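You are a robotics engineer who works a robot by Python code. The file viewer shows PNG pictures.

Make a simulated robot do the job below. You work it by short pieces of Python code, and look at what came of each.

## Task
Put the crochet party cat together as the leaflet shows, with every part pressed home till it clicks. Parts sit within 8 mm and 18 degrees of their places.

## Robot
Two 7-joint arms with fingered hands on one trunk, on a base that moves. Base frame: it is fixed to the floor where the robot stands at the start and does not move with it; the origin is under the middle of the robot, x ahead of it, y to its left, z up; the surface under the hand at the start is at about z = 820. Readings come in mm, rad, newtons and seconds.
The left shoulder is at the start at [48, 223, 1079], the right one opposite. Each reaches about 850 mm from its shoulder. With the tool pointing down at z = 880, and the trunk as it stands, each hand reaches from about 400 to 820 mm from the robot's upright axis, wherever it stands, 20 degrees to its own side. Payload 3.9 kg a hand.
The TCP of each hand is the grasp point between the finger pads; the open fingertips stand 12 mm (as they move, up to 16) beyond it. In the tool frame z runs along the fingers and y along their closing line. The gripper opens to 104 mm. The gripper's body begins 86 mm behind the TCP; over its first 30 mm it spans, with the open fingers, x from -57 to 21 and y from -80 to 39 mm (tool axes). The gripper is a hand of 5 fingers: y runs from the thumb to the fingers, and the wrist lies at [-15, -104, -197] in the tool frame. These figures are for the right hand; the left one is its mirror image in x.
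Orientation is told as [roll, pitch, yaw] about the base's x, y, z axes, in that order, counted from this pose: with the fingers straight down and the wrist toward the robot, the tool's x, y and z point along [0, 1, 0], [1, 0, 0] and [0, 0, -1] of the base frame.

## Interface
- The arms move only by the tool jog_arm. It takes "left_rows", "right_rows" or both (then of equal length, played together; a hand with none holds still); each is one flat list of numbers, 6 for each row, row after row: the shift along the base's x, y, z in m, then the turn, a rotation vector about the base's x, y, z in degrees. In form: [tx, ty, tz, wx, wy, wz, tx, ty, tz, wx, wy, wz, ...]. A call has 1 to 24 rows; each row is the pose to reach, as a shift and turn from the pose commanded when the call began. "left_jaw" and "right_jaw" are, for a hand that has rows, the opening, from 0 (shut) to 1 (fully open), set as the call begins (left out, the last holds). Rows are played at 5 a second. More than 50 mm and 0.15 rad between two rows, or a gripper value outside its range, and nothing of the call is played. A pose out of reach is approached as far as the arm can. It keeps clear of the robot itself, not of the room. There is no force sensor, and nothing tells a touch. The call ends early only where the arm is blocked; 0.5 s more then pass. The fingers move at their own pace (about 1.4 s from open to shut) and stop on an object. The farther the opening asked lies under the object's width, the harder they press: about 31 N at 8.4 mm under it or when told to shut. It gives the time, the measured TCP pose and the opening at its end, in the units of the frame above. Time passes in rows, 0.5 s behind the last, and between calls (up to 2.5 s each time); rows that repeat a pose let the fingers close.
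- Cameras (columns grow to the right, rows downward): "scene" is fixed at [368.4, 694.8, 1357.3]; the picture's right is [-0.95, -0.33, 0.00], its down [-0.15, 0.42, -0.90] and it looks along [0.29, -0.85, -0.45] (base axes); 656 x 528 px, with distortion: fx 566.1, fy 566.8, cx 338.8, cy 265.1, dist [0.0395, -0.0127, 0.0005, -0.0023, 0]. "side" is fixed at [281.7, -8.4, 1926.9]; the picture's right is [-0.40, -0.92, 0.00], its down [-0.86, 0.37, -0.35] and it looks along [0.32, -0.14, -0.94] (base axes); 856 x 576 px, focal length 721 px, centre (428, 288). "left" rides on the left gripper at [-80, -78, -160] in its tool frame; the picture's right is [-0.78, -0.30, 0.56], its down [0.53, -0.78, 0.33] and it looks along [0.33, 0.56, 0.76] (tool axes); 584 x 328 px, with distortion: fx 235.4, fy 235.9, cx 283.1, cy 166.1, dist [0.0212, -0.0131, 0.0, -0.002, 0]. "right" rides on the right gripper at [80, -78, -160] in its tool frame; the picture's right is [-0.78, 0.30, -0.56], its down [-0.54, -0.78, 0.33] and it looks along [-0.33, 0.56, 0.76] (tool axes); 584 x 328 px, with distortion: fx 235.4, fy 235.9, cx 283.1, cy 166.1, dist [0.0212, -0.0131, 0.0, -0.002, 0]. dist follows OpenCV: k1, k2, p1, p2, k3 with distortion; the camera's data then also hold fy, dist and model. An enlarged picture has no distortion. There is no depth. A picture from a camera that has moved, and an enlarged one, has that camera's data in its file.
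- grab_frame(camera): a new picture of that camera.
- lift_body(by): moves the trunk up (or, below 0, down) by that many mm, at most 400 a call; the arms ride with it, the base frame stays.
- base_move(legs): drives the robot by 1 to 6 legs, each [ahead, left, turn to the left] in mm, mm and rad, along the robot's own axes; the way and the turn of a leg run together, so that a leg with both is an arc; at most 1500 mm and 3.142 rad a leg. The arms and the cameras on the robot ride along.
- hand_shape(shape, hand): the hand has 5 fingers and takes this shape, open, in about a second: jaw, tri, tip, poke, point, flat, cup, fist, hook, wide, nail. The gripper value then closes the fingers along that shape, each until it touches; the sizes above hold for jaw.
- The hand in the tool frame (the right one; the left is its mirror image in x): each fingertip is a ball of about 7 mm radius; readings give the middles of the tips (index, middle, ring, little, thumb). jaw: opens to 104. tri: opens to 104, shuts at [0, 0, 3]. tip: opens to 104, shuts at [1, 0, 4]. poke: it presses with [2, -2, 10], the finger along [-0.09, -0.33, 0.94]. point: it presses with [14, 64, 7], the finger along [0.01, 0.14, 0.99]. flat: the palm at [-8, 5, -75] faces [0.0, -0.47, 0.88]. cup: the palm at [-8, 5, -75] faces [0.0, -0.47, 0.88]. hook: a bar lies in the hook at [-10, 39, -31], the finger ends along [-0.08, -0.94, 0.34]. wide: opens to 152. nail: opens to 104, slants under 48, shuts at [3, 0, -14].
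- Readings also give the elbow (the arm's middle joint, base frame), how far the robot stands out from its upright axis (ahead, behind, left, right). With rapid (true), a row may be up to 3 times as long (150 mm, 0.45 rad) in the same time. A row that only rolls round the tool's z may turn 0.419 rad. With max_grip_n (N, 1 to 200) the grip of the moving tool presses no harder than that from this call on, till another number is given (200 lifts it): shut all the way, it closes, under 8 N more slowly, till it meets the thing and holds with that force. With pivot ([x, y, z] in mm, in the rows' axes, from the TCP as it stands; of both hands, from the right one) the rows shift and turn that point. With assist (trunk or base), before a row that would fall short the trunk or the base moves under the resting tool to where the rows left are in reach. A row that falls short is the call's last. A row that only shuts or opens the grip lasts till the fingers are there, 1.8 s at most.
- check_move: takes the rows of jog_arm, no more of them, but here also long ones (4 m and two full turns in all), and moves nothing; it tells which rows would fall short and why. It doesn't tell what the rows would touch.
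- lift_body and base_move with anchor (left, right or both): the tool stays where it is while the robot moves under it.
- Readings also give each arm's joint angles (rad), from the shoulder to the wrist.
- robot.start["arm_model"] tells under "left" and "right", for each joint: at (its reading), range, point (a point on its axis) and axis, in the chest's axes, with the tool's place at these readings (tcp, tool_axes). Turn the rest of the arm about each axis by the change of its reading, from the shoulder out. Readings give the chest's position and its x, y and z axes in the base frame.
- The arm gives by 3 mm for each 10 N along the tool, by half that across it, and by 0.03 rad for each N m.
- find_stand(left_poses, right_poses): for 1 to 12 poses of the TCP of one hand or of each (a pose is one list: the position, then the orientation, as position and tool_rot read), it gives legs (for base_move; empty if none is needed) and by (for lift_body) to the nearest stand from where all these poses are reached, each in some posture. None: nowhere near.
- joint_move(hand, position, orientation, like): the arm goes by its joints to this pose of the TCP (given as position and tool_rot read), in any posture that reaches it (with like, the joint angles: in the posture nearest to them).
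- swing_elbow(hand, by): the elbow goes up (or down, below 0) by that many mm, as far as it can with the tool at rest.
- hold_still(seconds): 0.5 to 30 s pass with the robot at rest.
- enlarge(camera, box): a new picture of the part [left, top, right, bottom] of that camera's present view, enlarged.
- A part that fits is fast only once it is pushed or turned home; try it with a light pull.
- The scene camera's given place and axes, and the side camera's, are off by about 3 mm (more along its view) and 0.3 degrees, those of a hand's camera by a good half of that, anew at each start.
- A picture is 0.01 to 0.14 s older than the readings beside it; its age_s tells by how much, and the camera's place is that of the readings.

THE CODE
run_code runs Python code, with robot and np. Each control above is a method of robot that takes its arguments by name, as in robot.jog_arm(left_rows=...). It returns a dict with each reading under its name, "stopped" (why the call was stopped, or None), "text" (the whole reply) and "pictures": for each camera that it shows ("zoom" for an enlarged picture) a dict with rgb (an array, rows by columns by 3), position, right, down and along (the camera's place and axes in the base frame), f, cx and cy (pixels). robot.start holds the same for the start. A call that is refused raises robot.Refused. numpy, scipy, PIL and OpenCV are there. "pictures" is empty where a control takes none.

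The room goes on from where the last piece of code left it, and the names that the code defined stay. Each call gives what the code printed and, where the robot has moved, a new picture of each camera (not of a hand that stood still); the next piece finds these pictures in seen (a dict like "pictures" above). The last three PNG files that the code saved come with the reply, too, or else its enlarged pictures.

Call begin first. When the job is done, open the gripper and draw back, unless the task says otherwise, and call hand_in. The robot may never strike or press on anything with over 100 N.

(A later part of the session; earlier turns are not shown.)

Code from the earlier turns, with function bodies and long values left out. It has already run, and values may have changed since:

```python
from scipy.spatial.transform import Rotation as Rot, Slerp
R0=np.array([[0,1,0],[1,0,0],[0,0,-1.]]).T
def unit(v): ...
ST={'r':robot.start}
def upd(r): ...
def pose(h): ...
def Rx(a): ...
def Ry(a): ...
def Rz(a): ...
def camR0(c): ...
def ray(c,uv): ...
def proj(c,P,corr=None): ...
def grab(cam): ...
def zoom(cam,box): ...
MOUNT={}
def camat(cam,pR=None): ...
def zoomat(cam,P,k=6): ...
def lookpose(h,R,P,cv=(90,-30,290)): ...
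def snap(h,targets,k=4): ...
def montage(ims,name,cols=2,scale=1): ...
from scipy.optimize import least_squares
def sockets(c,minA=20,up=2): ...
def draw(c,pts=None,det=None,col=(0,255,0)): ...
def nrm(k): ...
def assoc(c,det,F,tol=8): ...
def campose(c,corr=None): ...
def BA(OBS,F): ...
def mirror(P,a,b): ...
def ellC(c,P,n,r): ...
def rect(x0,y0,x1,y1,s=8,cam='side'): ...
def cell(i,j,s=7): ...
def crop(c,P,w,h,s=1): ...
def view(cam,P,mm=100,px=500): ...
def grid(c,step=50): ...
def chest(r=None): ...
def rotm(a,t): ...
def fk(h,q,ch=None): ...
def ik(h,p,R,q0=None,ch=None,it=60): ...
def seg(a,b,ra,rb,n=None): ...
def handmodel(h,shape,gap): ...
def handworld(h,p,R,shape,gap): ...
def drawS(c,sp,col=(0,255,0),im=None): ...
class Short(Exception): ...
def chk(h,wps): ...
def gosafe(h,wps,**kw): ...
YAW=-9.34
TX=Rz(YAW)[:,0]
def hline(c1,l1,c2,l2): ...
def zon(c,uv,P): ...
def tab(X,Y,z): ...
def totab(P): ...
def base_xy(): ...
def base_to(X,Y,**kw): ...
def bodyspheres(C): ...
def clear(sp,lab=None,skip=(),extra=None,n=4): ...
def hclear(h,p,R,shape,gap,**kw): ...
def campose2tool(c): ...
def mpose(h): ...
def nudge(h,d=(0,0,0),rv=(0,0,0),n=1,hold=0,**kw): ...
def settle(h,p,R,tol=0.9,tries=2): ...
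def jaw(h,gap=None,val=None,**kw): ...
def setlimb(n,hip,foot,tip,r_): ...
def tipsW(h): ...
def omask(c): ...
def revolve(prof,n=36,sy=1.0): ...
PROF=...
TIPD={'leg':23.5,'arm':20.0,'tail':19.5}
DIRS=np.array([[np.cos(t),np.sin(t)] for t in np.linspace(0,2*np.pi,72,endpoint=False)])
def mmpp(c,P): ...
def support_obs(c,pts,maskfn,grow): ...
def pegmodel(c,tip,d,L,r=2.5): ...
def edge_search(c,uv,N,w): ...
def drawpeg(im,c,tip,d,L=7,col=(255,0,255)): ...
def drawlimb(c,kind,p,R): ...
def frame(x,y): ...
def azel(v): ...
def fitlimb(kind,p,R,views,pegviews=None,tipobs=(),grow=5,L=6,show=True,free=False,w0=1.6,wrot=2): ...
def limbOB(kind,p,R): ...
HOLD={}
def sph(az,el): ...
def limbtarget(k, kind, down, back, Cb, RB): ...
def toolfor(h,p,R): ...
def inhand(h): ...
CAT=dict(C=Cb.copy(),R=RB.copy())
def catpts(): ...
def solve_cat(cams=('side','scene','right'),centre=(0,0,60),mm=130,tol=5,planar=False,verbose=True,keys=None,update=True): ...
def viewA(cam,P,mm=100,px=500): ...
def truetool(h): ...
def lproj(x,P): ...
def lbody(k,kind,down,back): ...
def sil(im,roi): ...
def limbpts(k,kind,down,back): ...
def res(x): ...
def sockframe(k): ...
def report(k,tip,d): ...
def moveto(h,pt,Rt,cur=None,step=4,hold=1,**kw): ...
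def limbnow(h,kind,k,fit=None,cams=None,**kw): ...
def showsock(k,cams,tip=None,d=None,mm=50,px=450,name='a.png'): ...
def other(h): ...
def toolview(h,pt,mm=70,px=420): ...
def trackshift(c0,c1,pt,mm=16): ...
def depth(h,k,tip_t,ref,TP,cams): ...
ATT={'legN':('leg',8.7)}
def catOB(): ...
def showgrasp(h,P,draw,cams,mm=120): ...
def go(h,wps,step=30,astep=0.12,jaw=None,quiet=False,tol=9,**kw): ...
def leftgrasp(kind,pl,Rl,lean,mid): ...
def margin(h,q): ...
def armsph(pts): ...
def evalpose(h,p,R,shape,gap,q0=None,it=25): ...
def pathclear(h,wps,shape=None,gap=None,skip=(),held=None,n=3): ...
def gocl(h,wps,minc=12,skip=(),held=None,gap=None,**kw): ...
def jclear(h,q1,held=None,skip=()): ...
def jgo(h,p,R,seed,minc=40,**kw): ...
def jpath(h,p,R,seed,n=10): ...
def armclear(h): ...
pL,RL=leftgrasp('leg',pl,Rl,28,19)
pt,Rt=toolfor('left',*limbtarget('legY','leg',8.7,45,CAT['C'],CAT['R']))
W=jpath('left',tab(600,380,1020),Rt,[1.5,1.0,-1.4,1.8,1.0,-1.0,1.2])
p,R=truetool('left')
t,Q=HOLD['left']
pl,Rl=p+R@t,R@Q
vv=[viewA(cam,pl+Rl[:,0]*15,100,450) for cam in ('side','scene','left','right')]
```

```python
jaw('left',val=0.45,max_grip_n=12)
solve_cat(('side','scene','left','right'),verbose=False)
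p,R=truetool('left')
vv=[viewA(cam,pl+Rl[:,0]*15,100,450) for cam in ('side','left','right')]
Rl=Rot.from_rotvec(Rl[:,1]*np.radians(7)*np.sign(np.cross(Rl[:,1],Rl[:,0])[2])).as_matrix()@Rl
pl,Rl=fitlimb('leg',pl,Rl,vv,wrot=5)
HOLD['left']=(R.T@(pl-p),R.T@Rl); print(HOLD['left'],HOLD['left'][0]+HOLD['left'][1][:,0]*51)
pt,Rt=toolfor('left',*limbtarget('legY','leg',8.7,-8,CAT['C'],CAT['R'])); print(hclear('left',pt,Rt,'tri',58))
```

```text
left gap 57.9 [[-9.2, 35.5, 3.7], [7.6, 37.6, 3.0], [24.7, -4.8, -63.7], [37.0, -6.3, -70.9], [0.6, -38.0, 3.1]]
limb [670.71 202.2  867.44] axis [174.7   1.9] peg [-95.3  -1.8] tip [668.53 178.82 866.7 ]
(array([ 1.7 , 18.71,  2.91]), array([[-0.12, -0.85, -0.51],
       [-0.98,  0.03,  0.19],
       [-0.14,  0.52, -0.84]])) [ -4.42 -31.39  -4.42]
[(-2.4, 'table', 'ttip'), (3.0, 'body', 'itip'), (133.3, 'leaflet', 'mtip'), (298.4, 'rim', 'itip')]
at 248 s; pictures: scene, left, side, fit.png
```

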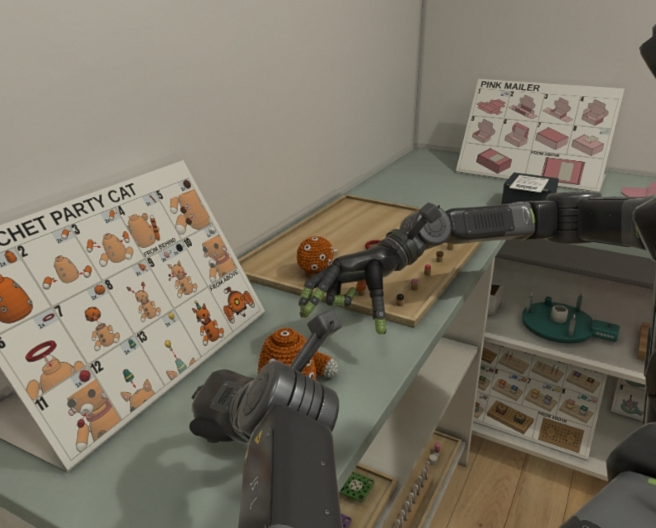

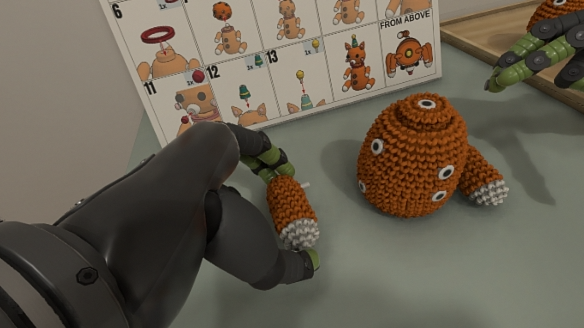

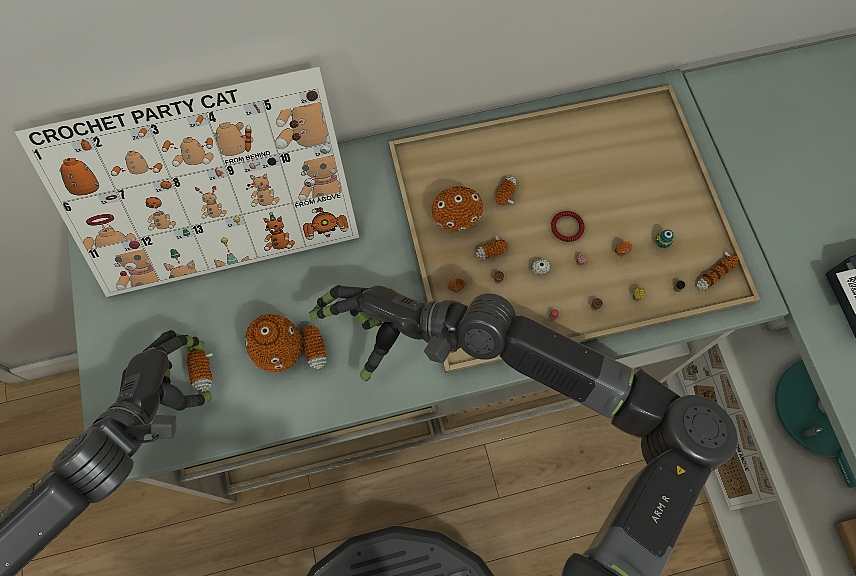

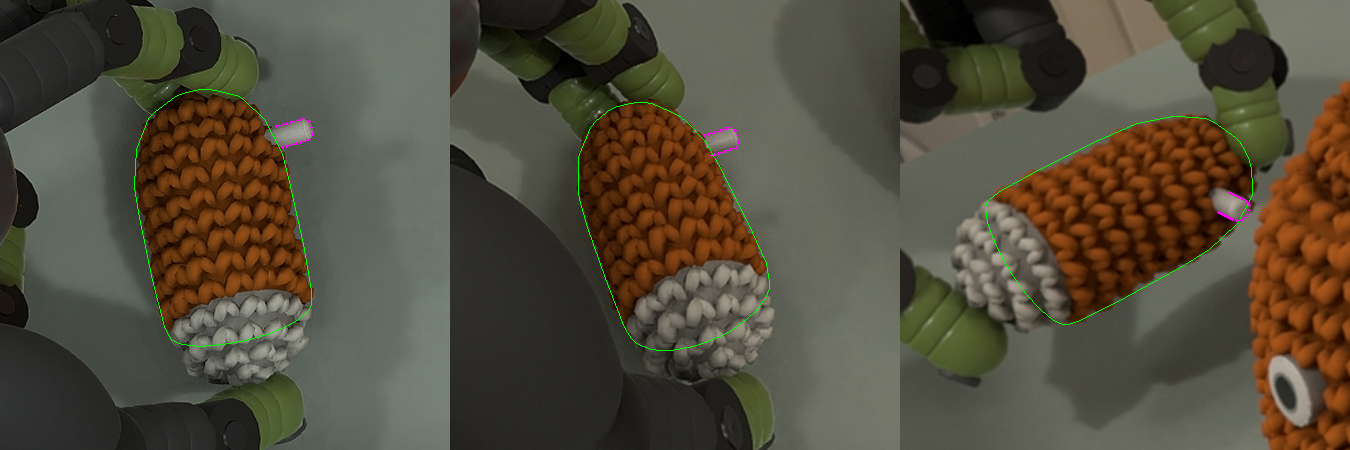

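```python
pl2=tab(635,325,837.3); Rl2=frame(sph(172.4,3.5),sph(-97.6,0))
pt,Rt=toolfor('left',pl2,Rl2); print(hclear('left',pt,Rt,'tri',58))
moveto('left',pt+[0,0,6],Rt,step=5,hold=2)
solve_cat(('side','left','right'),verbose=False)
moveto('left',pt,Rt,step=2,hold=2)
jaw('left',gap=88)
nudge('left',[0,0,25],n=3,hold=2)
solve_cat(('side','left','right'),verbose=False)
pl,Rl=pl2-[0,0,2.8],frame(sph(172.4,0),sph(-97.6,0))
vv=[viewA(cam,pl+Rl[:,0]*15,100,450) for cam in ('side','left','right')]
montage([drawlimb(c,'leg',pl,Rl) for c in vv],'a.png',3)
```

```text
[(2.8, 'table', 'ttip'), (77.1, 'body', 'itip'), (121.8, 'leaflet', 'mtip'), (308.0, 'wall', 'mtip')]
left gap 89.5 [[-9.3, 50.6, 4.4], [9.6, 50.9, 4.5], [25.0, -7.1, -55.7], [35.1, -7.4, -63.3], [-0.5, -51.7, 3.4]]
at 254 s; pictures: scene, left, side, a.png
```

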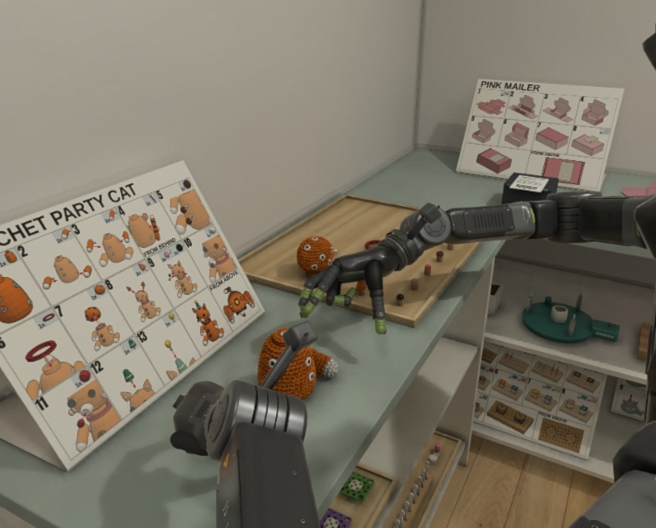

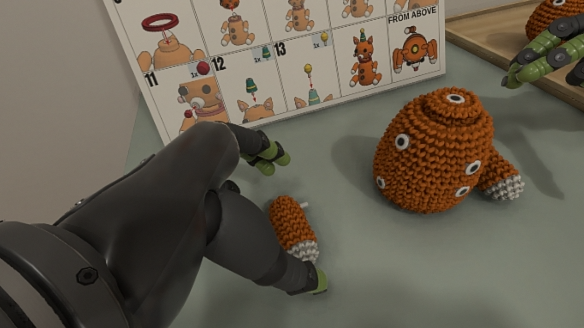

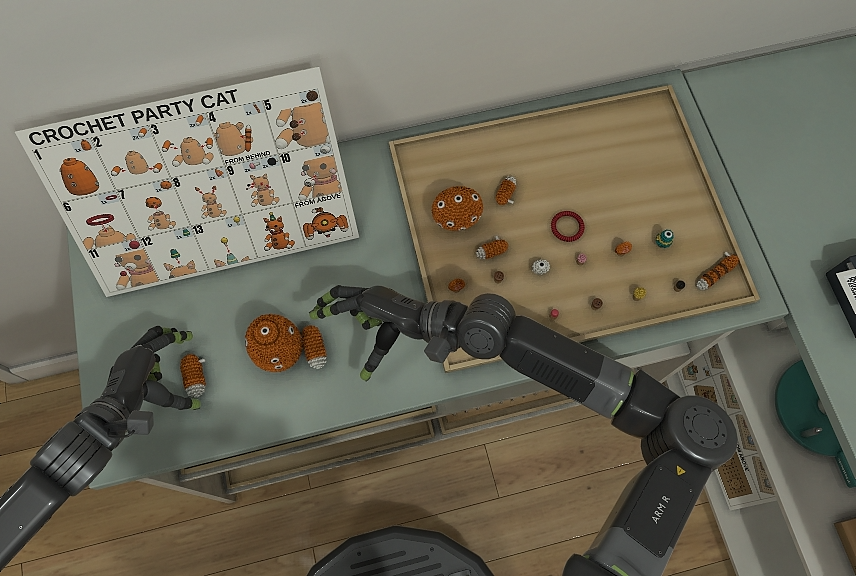

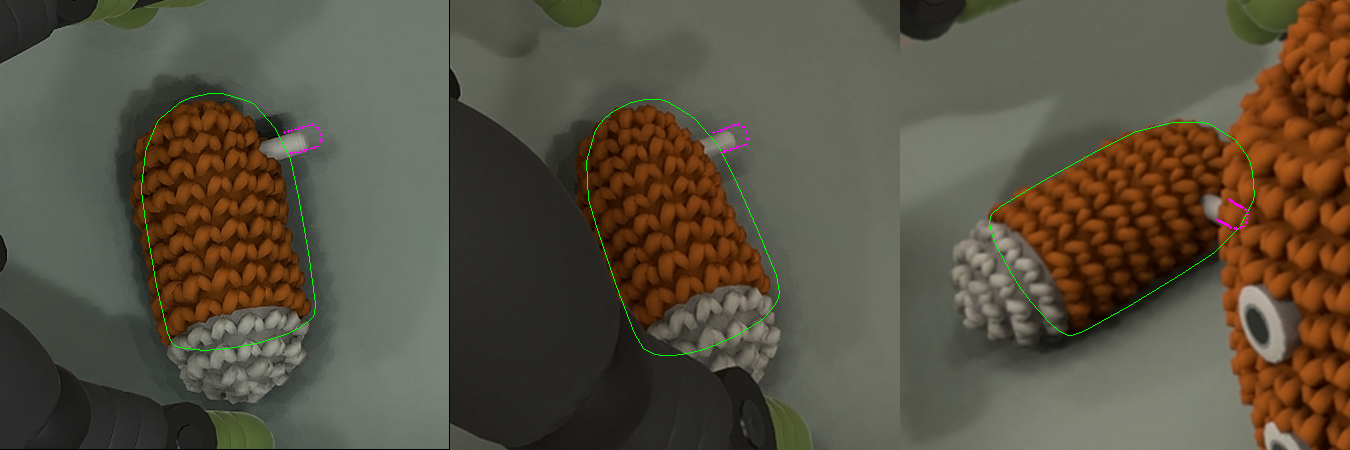

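```python
def fitlimb(kind,p,R,views,pegviews=None,tipobs=(),grow=5,L=6,show=True,free=False,w0=1.6,wrot=2,flatz=None,wpos=0.05,silviews=None):
    prof=np.array(PROF[kind],float); p=np.array(p,float); pegviews=views if pegviews is None else pegviews
    p00,R00=p.copy(),R.copy()
    for it in range(5):
        pts0=revolve(prof); W=pts0@R.T+p
        so=[]
        for c in (views if silviews is None else silviews):
            s=support_obs(c,W,omask,grow if it==0 else 3)
            if s is None: continue
            a=proj(c,[p,p+R[:,0]]); ax=unit(a[1]-a[0]); w=(DIRS@ax<0.25)*1.0
            if it>=2:
                e=((proj(c,W)@DIRS.T).max(0)-s)*mmpp(c,p); w*=(np.abs(e)<1.3)
            so.append((c,s,w))
        pe=[]
        if it>0 or not tipobs:
          for c in pegviews:
            tip=p+R[:,1]*TIPD[kind]; P,N=pegmodel(c,tip,R[:,1],L); uv=proj(c,P); m=mmpp(c,tip)
            off,g=edge_search(c,uv,N,(w0 if it<2 else 0.8)/m)
            pe.append((c,(P-p)@R,N,(uv*N).sum(1)+off,np.clip(g*1/m/15,0,1),m))
        def res(x):
            Q=Rot.from_rotvec(x[3:6]).as_matrix()@R; q=p+x[:3]; r=[]
            pr=prof.copy()
            if free: pr[:,1]+=x[6:6+len(pr)]; pr[:2,0]+=x[-1]; r+=list(x[6:]*1.5)
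            W=(revolve(pr) if free else pts0)@Q.T+q
            for c,s,w in so:
                e=((proj(c,W)@DIRS.T).max(0)-s)*mmpp(c,q); r+=list(e*1.5*w)
            for c,Pl,N,s,w,m in pe: r+=list(((proj(c,Pl@Q.T+q)*N).sum(1)-s)*m*w*4)
            if it==0:
                for c,uv in tipobs: r+=list((proj(c,q+Q[:,1]*TIPD[kind])-uv)*mmpp(c,q)*1.5)*8
            r=np.array(r); r=np.sign(r)*np.sqrt(2*(np.sqrt(1+r*r)-1) if it==0 else np.log1p(r*r))
            pri=list(Rot.from_matrix(Q@R00.T).as_rotvec()*wrot)+list((q-p00)*wpos)
            if flatz is not None: pri+=[(q[2]-flatz)*10,Q[2,0]*300]
            return np.r_[r,pri]
        nf=len(prof)+1 if free else 0
        s=least_squares(res,np.zeros(6+nf),x_scale=np.r_[1,1,1,.03,.03,.03,np.ones(nf)],max_nfev=30)
        p=p+s.x[:3]; R=Rot.from_rotvec(s.x[3:6]).as_matrix()@R
        if free and it==4:
            prof[:,1]+=s.x[6:6+len(prof)]; prof[:2,0]+=s.x[-1]; print('profile',prof.round(1).tolist()); PROF[kind]=prof.tolist()
    if show: montage([drawlimb(c,kind,p,R) for c in views+[c for c in pegviews if not any(c is v for v in views)]],'fit.png',2 if len(views)==4 else 3)
    print('limb',p,'axis',azel(R[:,0]),'peg',azel(R[:,1]),'tip',p+R[:,1]*TIPD[kind])
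    return p,R
pl,Rl=fitlimb('leg',pl,Rl,vv[:2],flatz=834.5,tipobs=[(vv[0],(303,141)),(vv[1],(283,139))])
Rflat=frame(Rl[:,0]*[1,1,0],Rl[:,1]*[1,1,0])
pL,RL=leftgrasp('leg',pl,Rflat,26,18.5); pL=pL-RL[:,2]*1.8
print(hclear('left',pL,RL,'tri',88))
moveto('left',pL+[0,0,8],RL,step=4,hold=2); solve_cat(('side','left','right'),verbose=False)
moveto('left',pL,RL,step=2,hold=2); solve_cat(('side','left','right'),verbose=False)
p,R=truetool('left'); print(R.T@(pL-p))
```

```text
limb [678.71 220.79 834.5 ] axis [174.5  -0. ] peg [-95.5  -2. ] tip [676.44 197.42 833.67]
[(4.4, 'table', 'mtip'), (88.2, 'body', 'itip'), (110.5, 'leaflet', 'mtip'), (296.0, 'wall', 'itip')]
[ 1.01 -0.14  0.59]
at 257 s; pictures: scene, left, side, fit.png
```

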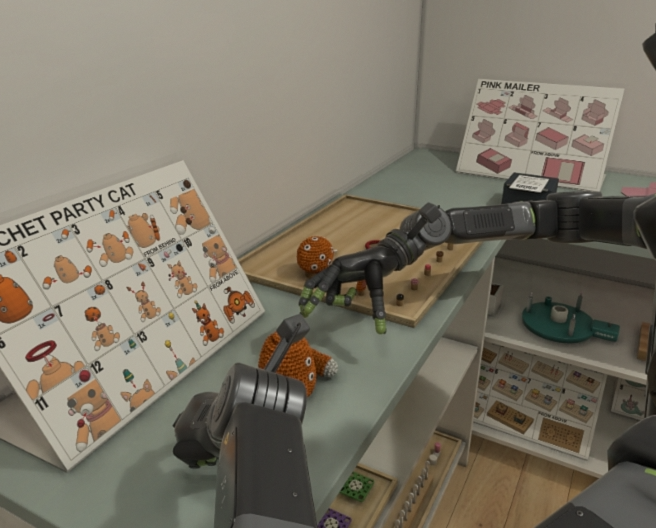

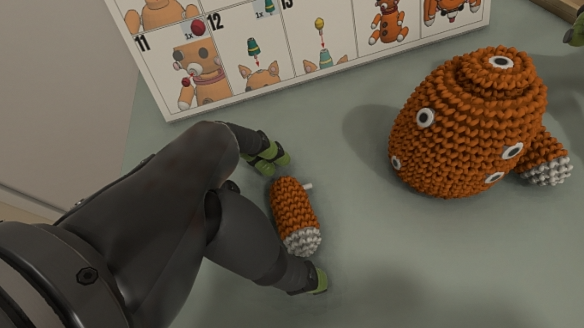

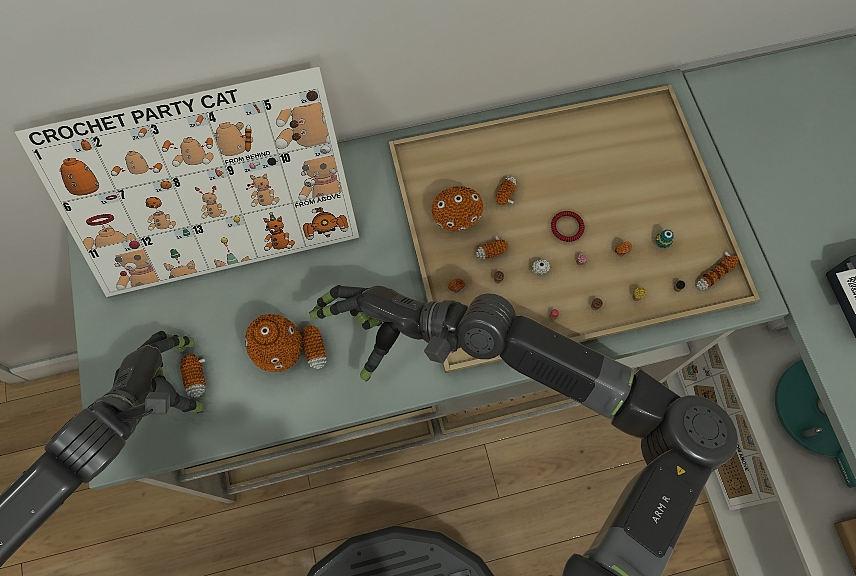

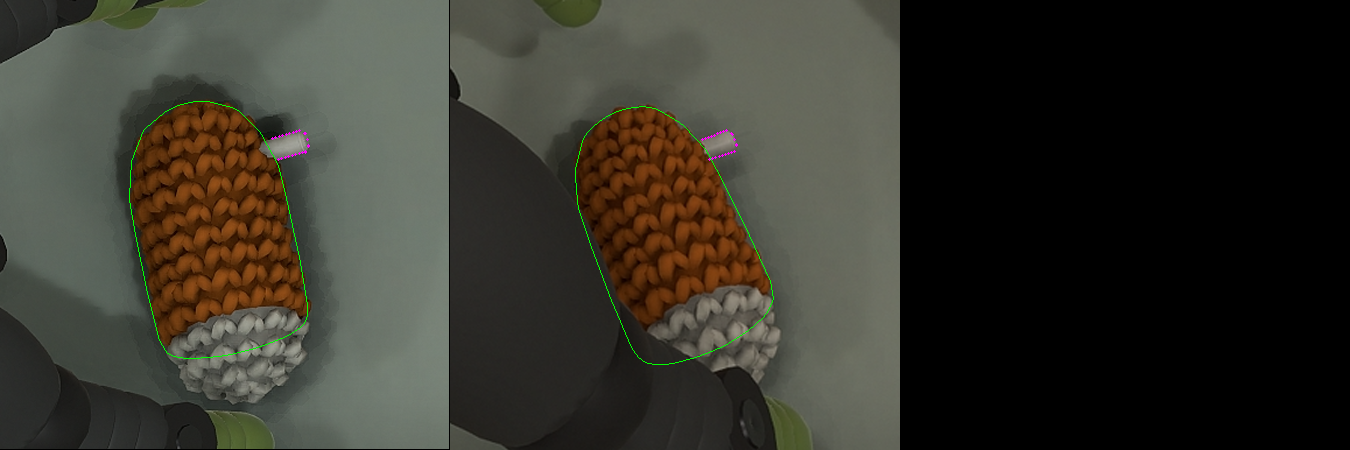

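```python
moveto('left',pL,RL,step=2,hold=2); solve_cat(('side','left','right'),verbose=False)
p,R=truetool('left'); print(R.T@(pL-p)); HOLD['left']=(R.T@(pl-p),R.T@Rl)
jaw('left',val=0.45,max_grip_n=7)
nudge('left',[0,0,12],n=3)
jaw('left',val=0.42,max_grip_n=16)
pt,Rt=toolfor('left',*limbtarget('legY','leg',8.7,50,CAT['C'],CAT['R']))
gosafe('left',(pt+[0,0,25]-TX*15,Rt),step=10)
def measure(h,kind,cams,catcams=None,**kw):
    solve_cat(catcams or cams,verbose=False)
    p,R=truetool(h); t,Q=HOLD[h]; pl,Rl=p+R@t,R@Q
    vv=[viewA(cam,pl+Rl[:,0]*15,100,450) for cam in cams]
    pl,Rl=fitlimb(kind,pl,Rl,vv,**kw)
    HOLD[h]=(R.T@(pl-p),R.T@Rl); print('hold',HOLD[h][0],'axis',HOLD[h][1][:,0],'tip',HOLD[h][0]+HOLD[h][1][:,1]*TIPD[kind],'change',np.degrees(Rot.from_matrix(HOLD[h][1]@Q.T).as_rotvec()),ST['r'][h+'_fingertips'])
    return pl,Rl
measure('left','leg',('side','left','right'),wrot=10);
```

```text
[-0.66  0.62 -0.6 ]
left gap 62.1 [[-9.2, 40.4, 3.7], [8.6, 36.3, 4.4], [24.5, -7.4, -59.4], [36.9, -8.2, -65.2], [0.3, -38.9, 3.4]]
left gap 60.1 [[-9.2, 39.3, 4.5], [8.8, 35.3, 3.6], [24.4, -5.0, -65.5], [36.9, -4.1, -69.4], [0.9, -37.6, 2.6]]
left at [633.4 211.1 870.2] err [-0.02  0.32 -0.94] [-0.    0.17  0.16] gap 59.8 q [ 1.42  1.16 -1.45  2.19  0.75 -0.78  1.48]
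limb [651.13 204.53 869.16] axis [170.   -9.7] peg [-101.    6.] tip [646.65 181.59 871.62]
hold [-2.07 18.88  5.5 ] axis [ 0.05 -1.   -0.01] tip [-23.81  17.71  14.36] change [ 0.63 -5.44  2.38] [[-9.2, 39.3, 4.5], [8.5, 35.2, 3.1], [25.2, -4.2, -65.3], [36.7, -5.4, -71.1], [0.9, -37.6, 2.6]]
at 262 s; pictures: scene, left, side, fit.png
```

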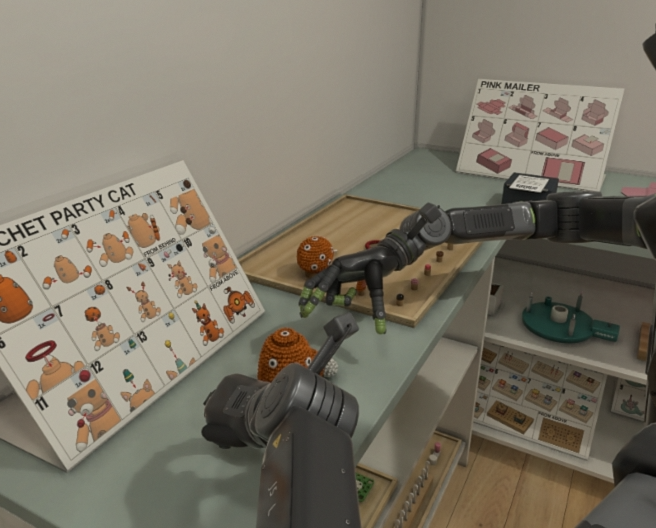

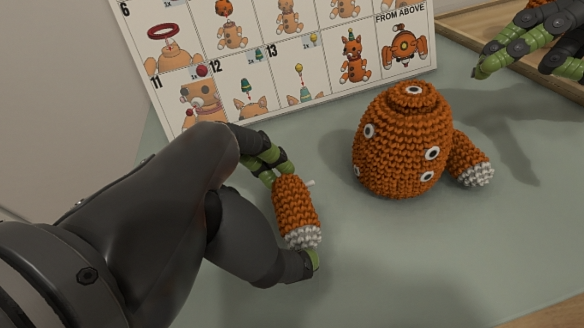

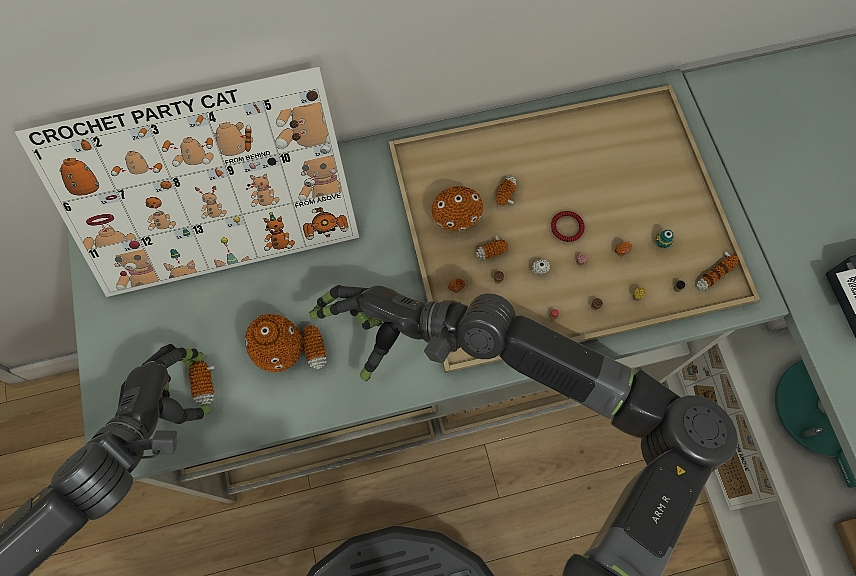

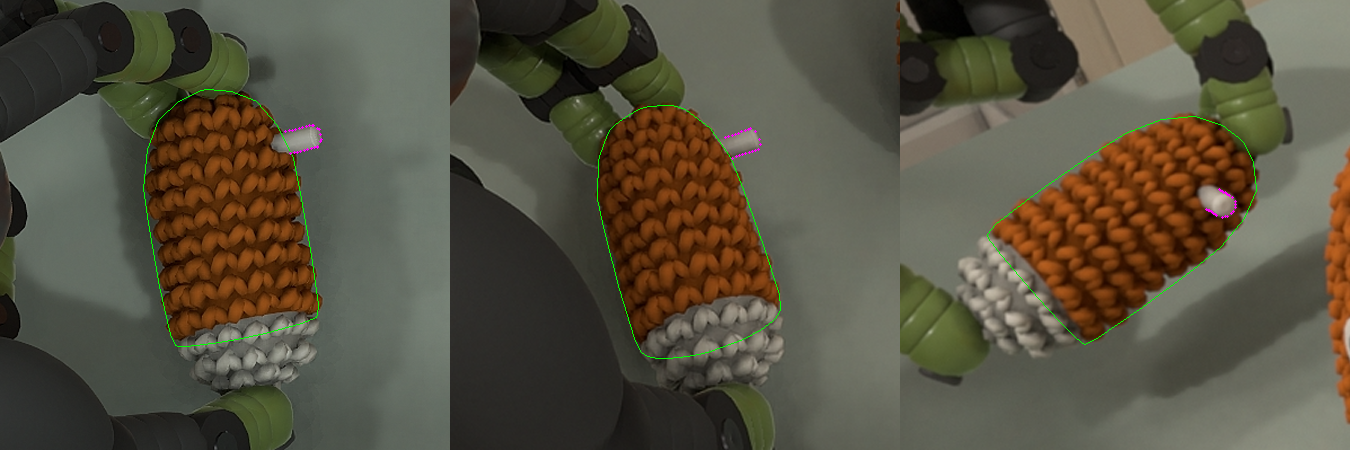

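```python
TRK={}
def settrack(h,TP): TRK[h]=dict(ref=toolview(h,TP),TP=np.array(TP),hold=(HOLD[h][0].copy(),HOLD[h][1].copy()))
def settrack_limb(h):
    t,Q=HOLD[h]; settrack(h,t+Q[:,0]*4+unit(MOUNT[h][0]-t)*12)
def state(h,k,tipd,cams,quiet=False,**kw):
    c0=CAT['C'].copy(); solve_cat(cams,verbose=False,**kw); p,R=truetool(h); T_=TRK[h]
    sh,sc=trackshift(T_['ref'],toolview(h,T_['TP']),T_['TP'],T_.get('mm',16))
    if sc>0.7: HOLD[h]=(T_['hold'][0]+sh,T_['hold'][1])
    t,Q=HOLD[h]; s,Qs=sockframe(k); d=R@Q[:,1]; e=Qs.T@(p+R@t+d*tipd-s); a=np.degrees(Qs.T@d)
    if not quiet: print(f'{k} out/side/up {e} ang {a[1:]} shift {sh} ({sc:.2f}) | cat moved {CAT["C"]-c0} z {CAT["C"][2]:.1f} yaw {azel(CAT["R"][:,0])[0]} tilt {np.degrees(CAT["R"][:2,2])}')
    return e,sh
def approach(h,k,tipd,tfn,backs,cams,tol=0.6,**kw):
    for b in backs:
        for j in range(3):
            c0=CAT['C'].copy()
            moveto(h,*toolfor(h,*tfn(b)),step=5 if b>8 else 1.5,hold=2)
            e,sh=state(h,k,tipd,cams,**kw)
            if b>8 or b<0 or np.linalg.norm(e[1:])<tol: break
        if b>0 and b<=4 and np.linalg.norm(e[1:])>1.2: raise Short('not centred')
        if np.linalg.norm(CAT['C']-c0)>1.3: print('body moved'); break
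    return e
settrack_limb('left')
tfn=lambda b:limbtarget('legY','leg',8.7,b,CAT['C'],CAT['R'])
print(hclear('left',*toolfor('left',*tfn(-8)),'tri',60))
CAMS=('side','left','right')
approach('left','legY',23.5,tfn,[20,3,-3,-5.5],CAMS)
p,R=truetool('left'); t,Q=HOLD['left']; showsock('legY',('side','left'),p+R@(t+Q[:,1]*23.5),R@Q[:,1]);
```

```text
[(8.4, 'body', 'itip'), (9.0, 'table', 'ttip'), (133.1, 'leaflet', 'mtip'), (303.3, 'rim', 'itip')]
legY out/side/up [20.54 -0.51  0.31] ang [0.41 0.16] shift [-0.32  0.04  0.11] (0.96) | cat moved [-0.13  0.22  0.19] z 821.6 yaw 172.5 tilt [-0.11 -0.04]
legY out/side/up [ 3.52 -1.45 -0.08] ang [-0.3   0.07] shift [-0.28  0.03  0.1 ] (0.94) | cat moved [ 0.11 -0.08 -0.42] z 821.1 yaw 172.5 tilt [-0.09  0.03]
legY out/side/up [ 2.7  -0.33  0.29] ang [-0.26 -0.33] shift [-0.28  0.03  0.1 ] (0.94) | cat moved [-0.12 -0.06  0.42] z 821.6 yaw 172.5 tilt [-0.1   0.05]
legY out/side/up [-2.22  0.14 -0.31] ang [0.99 0.07] shift [-0.14 -0.07  0.11] (0.95) | cat moved [-0.43 -0.27 -0.01] z 821.5 yaw 173.2 tilt [-0.06 -0.01]
legY out/side/up [-6.18  0.04 -0.18] ang [0.83 0.25] shift [-0.2  -0.11  0.17] (0.94) | cat moved [-0.06 -0.01 -0.79] z 820.8 yaw 173.9 tilt [-0.09 -0.21]
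at 270 s; pictures: scene, left, side, a.png
```

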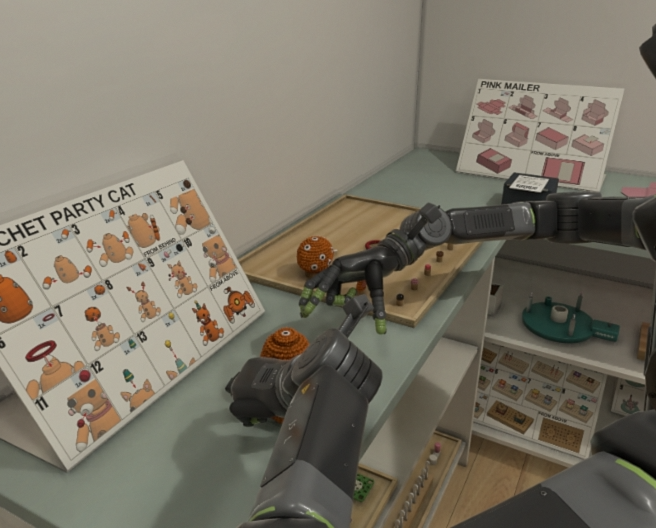

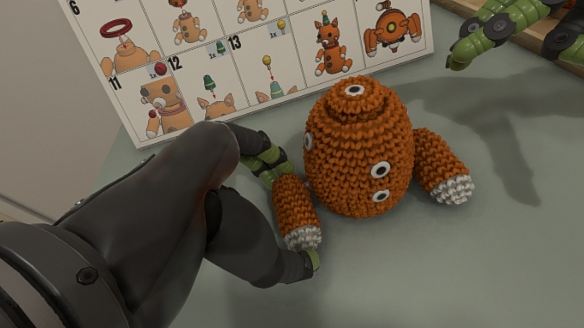

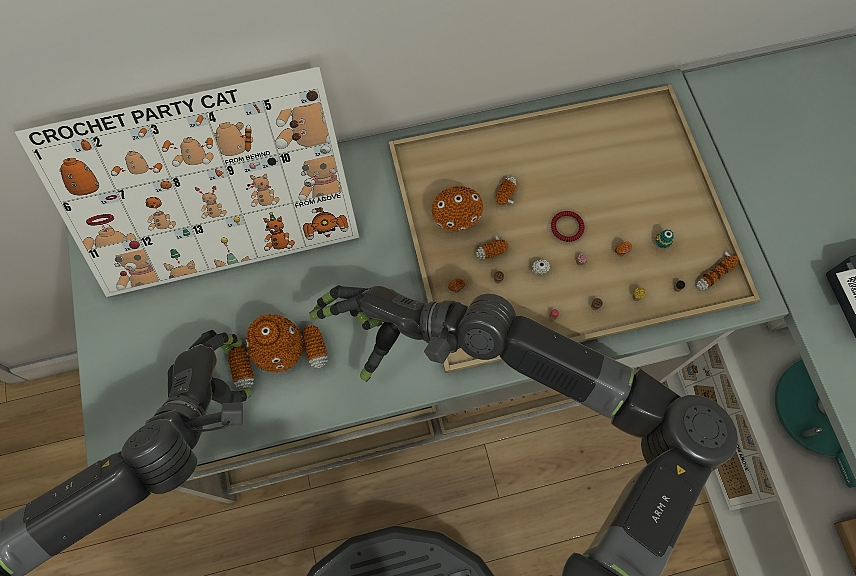

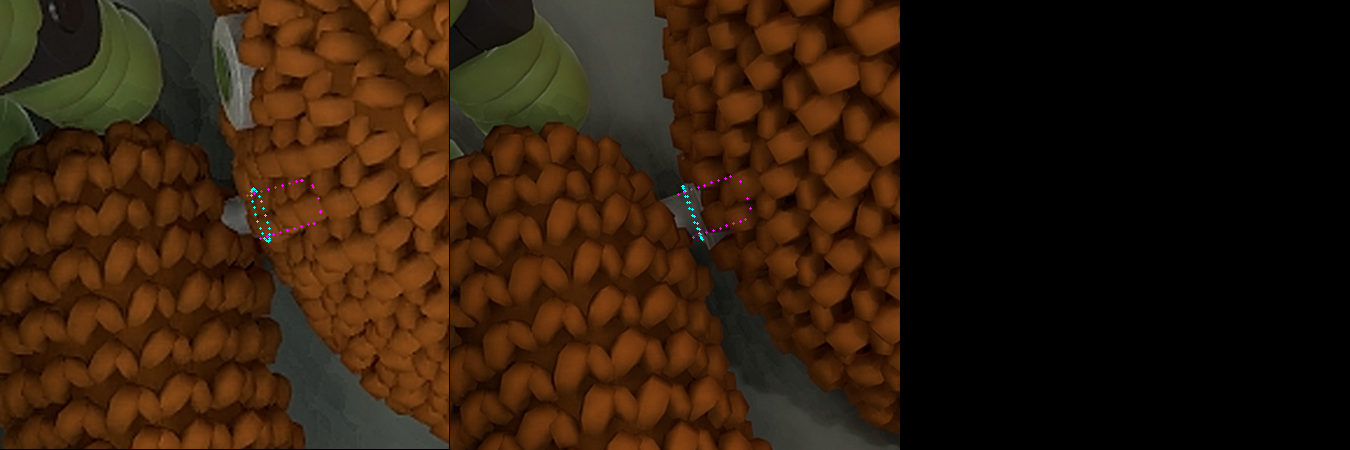

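```python
catOB()
def holdpose(h,lat,z,lean,pitch=0,dyaw=0,fw=0):
    sg=1 if h=='right' else -1
    yaw=azel(CAT['R'][:,0])[0]-180
    Rh=Rz(yaw+dyaw)@Ry(pitch)@Rx(sg*lean)@R0
    return CAT['C']+CAT['R']@np.array([fw,sg*lat,z])-Rh[:,2]*3,Rh
legOB={'legN':limbOB('leg',*limbtarget('legN','leg',8.7,-8,CAT['C'],CAT['R']))}
for z,lean in [(40,35),(46,38),(48,45),(52,45)]:
    ph,Rh=holdpose('right',8,z,lean); print(z,lean,hclear('right',ph,Rh,'tri',104,extra={'other':other('right'),**legOB}))
```

```text
40 35 [(8.1, 'body', 'curl'), (8.1, 'legN', 'curl'), (27.0, 'table', 'mtip'), (49.6, 'other', 'cam')]
46 38 [(10.8, 'body', 'curl'), (10.8, 'legN', 'curl'), (32.7, 'table', 'mtip'), (58.9, 'other', 'ttip')]
48 45 [(6.1, 'body', 'curl'), (6.1, 'legN', 'curl'), (34.0, 'table', 'mtip'), (59.5, 'other', 'ttip')]
52 45 [(9.6, 'body', 'curl'), (9.6, 'legN', 'curl'), (38.0, 'table', 'mtip'), (60.8, 'other', 'ttip')]
at 270 s; pictures: none, as the robot has not moved
```

```python
def grip_body(h,ph,Rh,cams,force=22,back=60,minc=5):
    gocl(h,(ph-Rh[:,2]*back,Rh),step=15,minc=minc)
    solve_cat(cams,verbose=False)
    moveto(h,ph-Rh[:,2]*12,Rh,step=8,hold=2); solve_cat(cams,verbose=False)
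    moveto(h,ph,Rh,step=4,hold=2)
    jaw(h,val=0.5,max_grip_n=5)
    jaw(h,val=0.45,max_grip_n=force)
def press(h,k,tipd,cams,steps,maxslip=3.0):
    tot=0; n=sockframe(k)[1][:,0]
    for st in steps:
        nudge(h,-n*st,n=max(1,int(abs(st)/1.5)),hold=1); tot+=st
        print(f'{tot:5.1f}',end=' '); e,sh=state(h,k,tipd,cams)
        if np.linalg.norm(sh)>maxslip: print('slip'); break
    return tot
ph,Rh=holdpose('right',8,46,38)
grip_body('right',ph,Rh,CAMS)
state('left','legY',23.5,CAMS)
press('left','legY',23.5,CAMS,[1.5,1.5,1.5,1.5,-4.5,-1.5,-1.5,-1.5,3]);
showsock('legY',('side','left'));
```

```text
clear [(34.1, 'body', 'itip', 2), (59.6, 'table', 'ttip', 0), (100.3, 'rim', 'wrist', 0)]
right at [647.5  41.5 918.1] err [-0.91 -0.2  -1.72] [ 0.32 -0.32 -0.08] gap 103.0 q [ 1.45  0.66 -1.29  1.89  0.99 -0.96  1.47]
right gap 75.9 [[9.2, 45.8, 3.9], [-9.4, 45.7, 4.0], [-24.6, -7.1, -57.9], [-36.2, -8.7, -63.7], [0.1, -44.0, 3.2]]
right gap 72.6 [[8.9, 44.2, 4.5], [-8.6, 44.0, 3.8], [-25.7, -5.7, -64.1], [-37.9, -6.1, -69.4], [0.6, -43.2, 3.3]]
legY out/side/up [-6.35 -0.05 -0.67] ang [1.13 0.28] shift [-0.03 -0.07  0.06] (0.94) | cat moved [ 0.8   1.21 -0.49] z 821.7 yaw 174.2 tilt [-0.12 -0.2 ]
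  1.5 legY out/side/up [-7.69  0.05 -0.22] ang [1.07 0.35] shift [-0.19 -0.05  0.12] (0.94) | cat moved [ 0.05  0.24 -0.61] z 821.1 yaw 174.2 tilt [ 0.08 -0.32]
  3.0 legY out/side/up [-9.86  0.12  0.11] ang [0.77 0.48] shift [-0.7  -0.08  0.36] (0.93) | cat moved [0.2  0.07 0.08] z 821.1 yaw 173.8 tilt [-0.   -0.39]
  4.5 legY out/side/up [-9.54  0.01  0.05] ang [0.38 0.14] shift [-0.48 -0.17  0.34] (0.92) | cat moved [-0.23 -0.41  0.25] z 821.4 yaw 173.5 tilt [ 0.06 -0.13]
  6.0 legY out/side/up [-9.54 -0.09  0.05] ang [0.19 0.1 ] shift [-0.19 -0.17  0.21] (0.92) | cat moved [ 0.32 -0.4  -0.37] z 821.0 yaw 173.5 tilt [ 0.13 -0.09]
  1.5 legY out/side/up [-9.31  0.34  0.26] ang [0.11 0.13] shift [-0.74  0.01  0.32] (0.93) | cat moved [-0.02  0.63 -0.26] z 820.8 yaw 173.2 tilt [0.08 0.03]
  0.0 legY out/side/up [-9.34  0.24  0.19] ang [0.17 0.05] shift [-1.09  0.18  0.35] (0.92) | cat moved [-0.05  0.67  0.09] z 820.9 yaw 173.2 tilt [0.02 0.05]
 -1.5 legY out/side/up [-9.66 -0.12  0.25] ang [0.33 0.37] shift [-1.36  0.22  0.44] (0.93) | cat moved [-0.1   1.08 -0.62] z 820.2 yaw 173.3 tilt [ 0.21 -0.24]
 -3.0 legY out/side/up [-9.8   0.    0.11] ang [0.65 0.47] shift [-1.7   0.3   0.53] (0.93) | cat moved [-0.4   1.3   1.82] z 822.1 yaw 173.5 tilt [ 0.06 -0.25]
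  0.0 legY out/side/up [-9.63 -0.22  0.15] ang [0.35 0.38] shift [-1.39  0.2   0.46] (0.93) | cat moved [ 0.14  0.13 -0.65] z 821.4 yaw 173.4 tilt [ 0.2  -0.36]
at 283 s; pictures: scene, right, side, a.png
```

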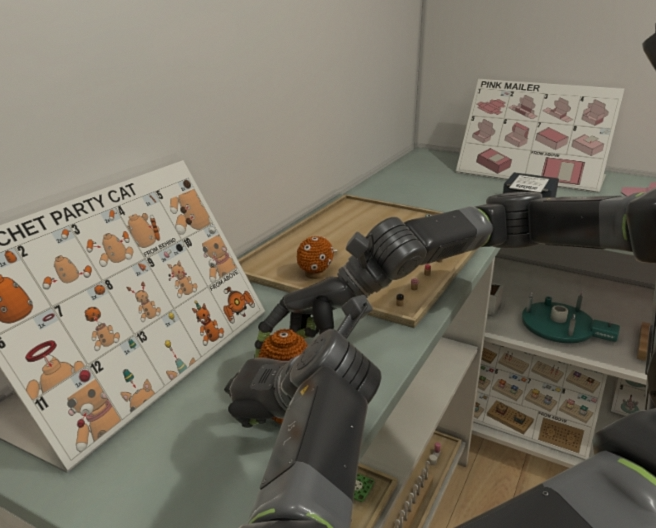

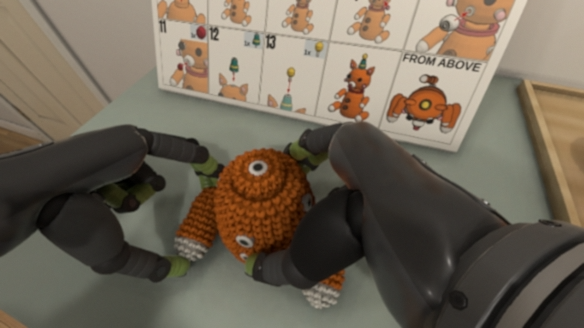

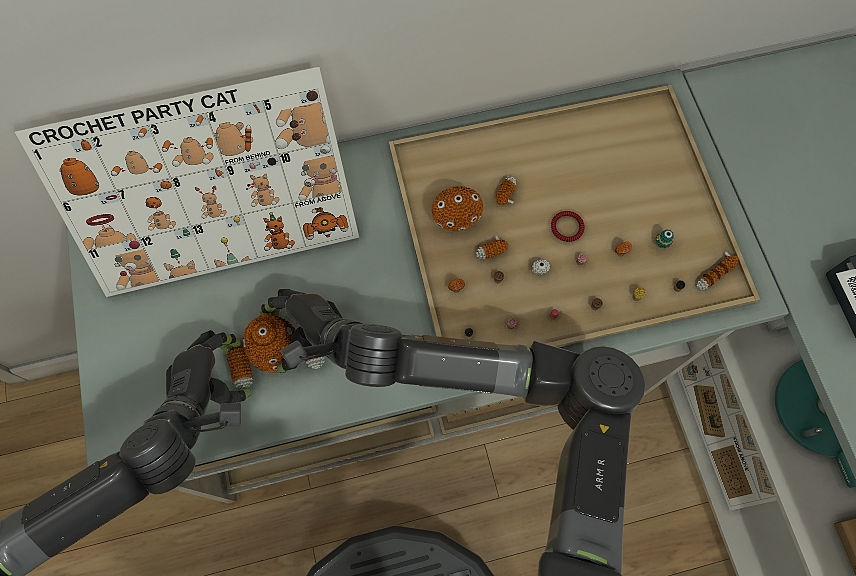

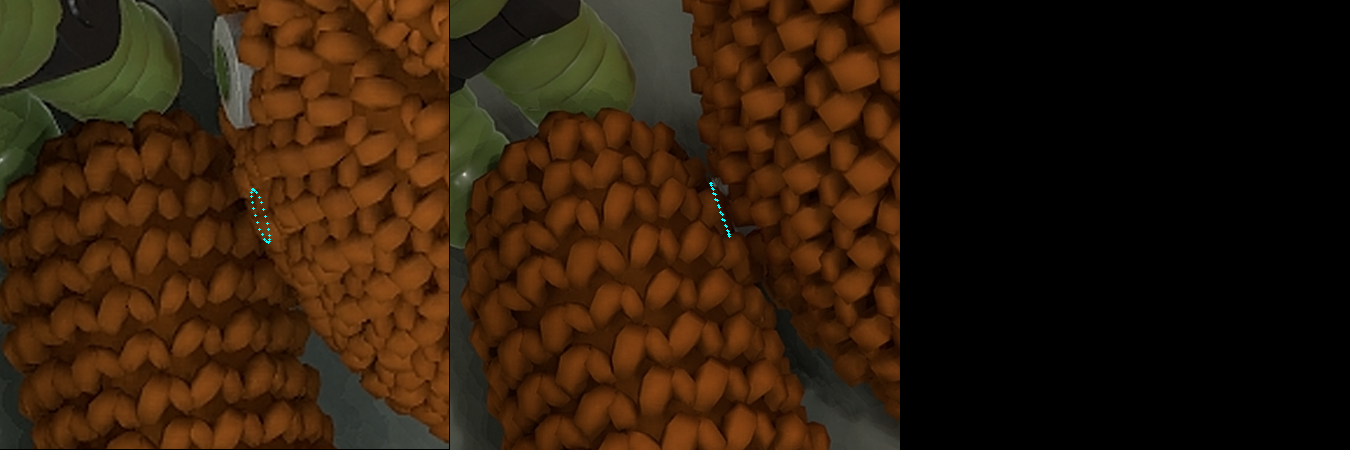

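```python
n=sockframe('legY')[1][:,0]
nudge('left',-n*1.5,n=1)
jaw('left',gap=80)
p,R=pose('left'); nudge('left',-R[:,2]*70+n*10,n=4)
jaw('right',gap=104)
p,R=pose('right'); nudge('right',-R[:,2]*90,n=5)
ATT['legY']=('leg',8.7); catOB()
gocl('left',(tab(520,420,930),Rz(YAW)@Rx(-25)@R0))
gocl('right',(tab(560,40,950),Rz(YAW)@Rx(25)@R0))
solve_cat(('side','scene','left','right'))
ims=[]
for cam in ('side','left','right'):
    c=viewA(cam,CAT['C']+CAT['R']@[15,0,30],180,600); d=dict(c)
    for k in ('legN','legY'): d['rgb']=drawlimb(d,'leg',*limbtarget(k,'leg',8.7,-9.5,CAT['C'],CAT['R']))
    ims.append(d)
montage(ims,'a.png',3)
```

```text
left gap 81.0 [[-8.8, 47.1, 4.5], [9.1, 46.8, 4.7], [25.0, -6.5, -57.0], [37.2, -8.9, -63.7], [-0.2, -48.6, 3.4]]
right gap 96.4 [[8.0, 54.3, 4.0], [-9.4, 59.3, 4.5], [-25.6, -7.8, -56.3], [-35.4, -7.5, -62.1], [-0.2, -60.3, 1.2]]
clear [(65.9, 'body', 'itip', 0), (73.4, 'table', 'ttip', 0), (160.0, 'other', 'itip', 0)]
left at [580.9 331.2 929.5] err [ 0.37 -1.16  0.5 ] [ 0.14 -0.08 -0.23] gap 81.1 q [ 1.57  1.54 -1.34  2.24  1.46 -0.9   0.9 ]
clear [(65.2, 'body', 'itip', 0), (105.5, 'table', 'mtip', 0), (130.3, 'rim', 'curl', 5)]
right at [558.1 -54.2 952. ] err [ 0.97  2.79 -2.  ] [-0.24 -0.14  0.11] gap 96.4 q [ 1.57  0.96 -1.25  2.22  1.12 -1.22  1.45]
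cat [653.16  90.   820.94] yaw 173.3 tilt [-0.08 -0.06] moved [ 1.11 -2.23 -0.46] sd [0.12 0.19 0.08] obs {'side': ['neck', 'btnU', 'btnL', 'armN'], 'scene': ['neck', 'armY'], 'left': ['neck', 'btnU', 'btnL', 'armY'], 'right': ['neck', 'btnU', 'btnL', 'armN']} rms 0.03
at 299 s; pictures: scene, right, left, side, a.png
```

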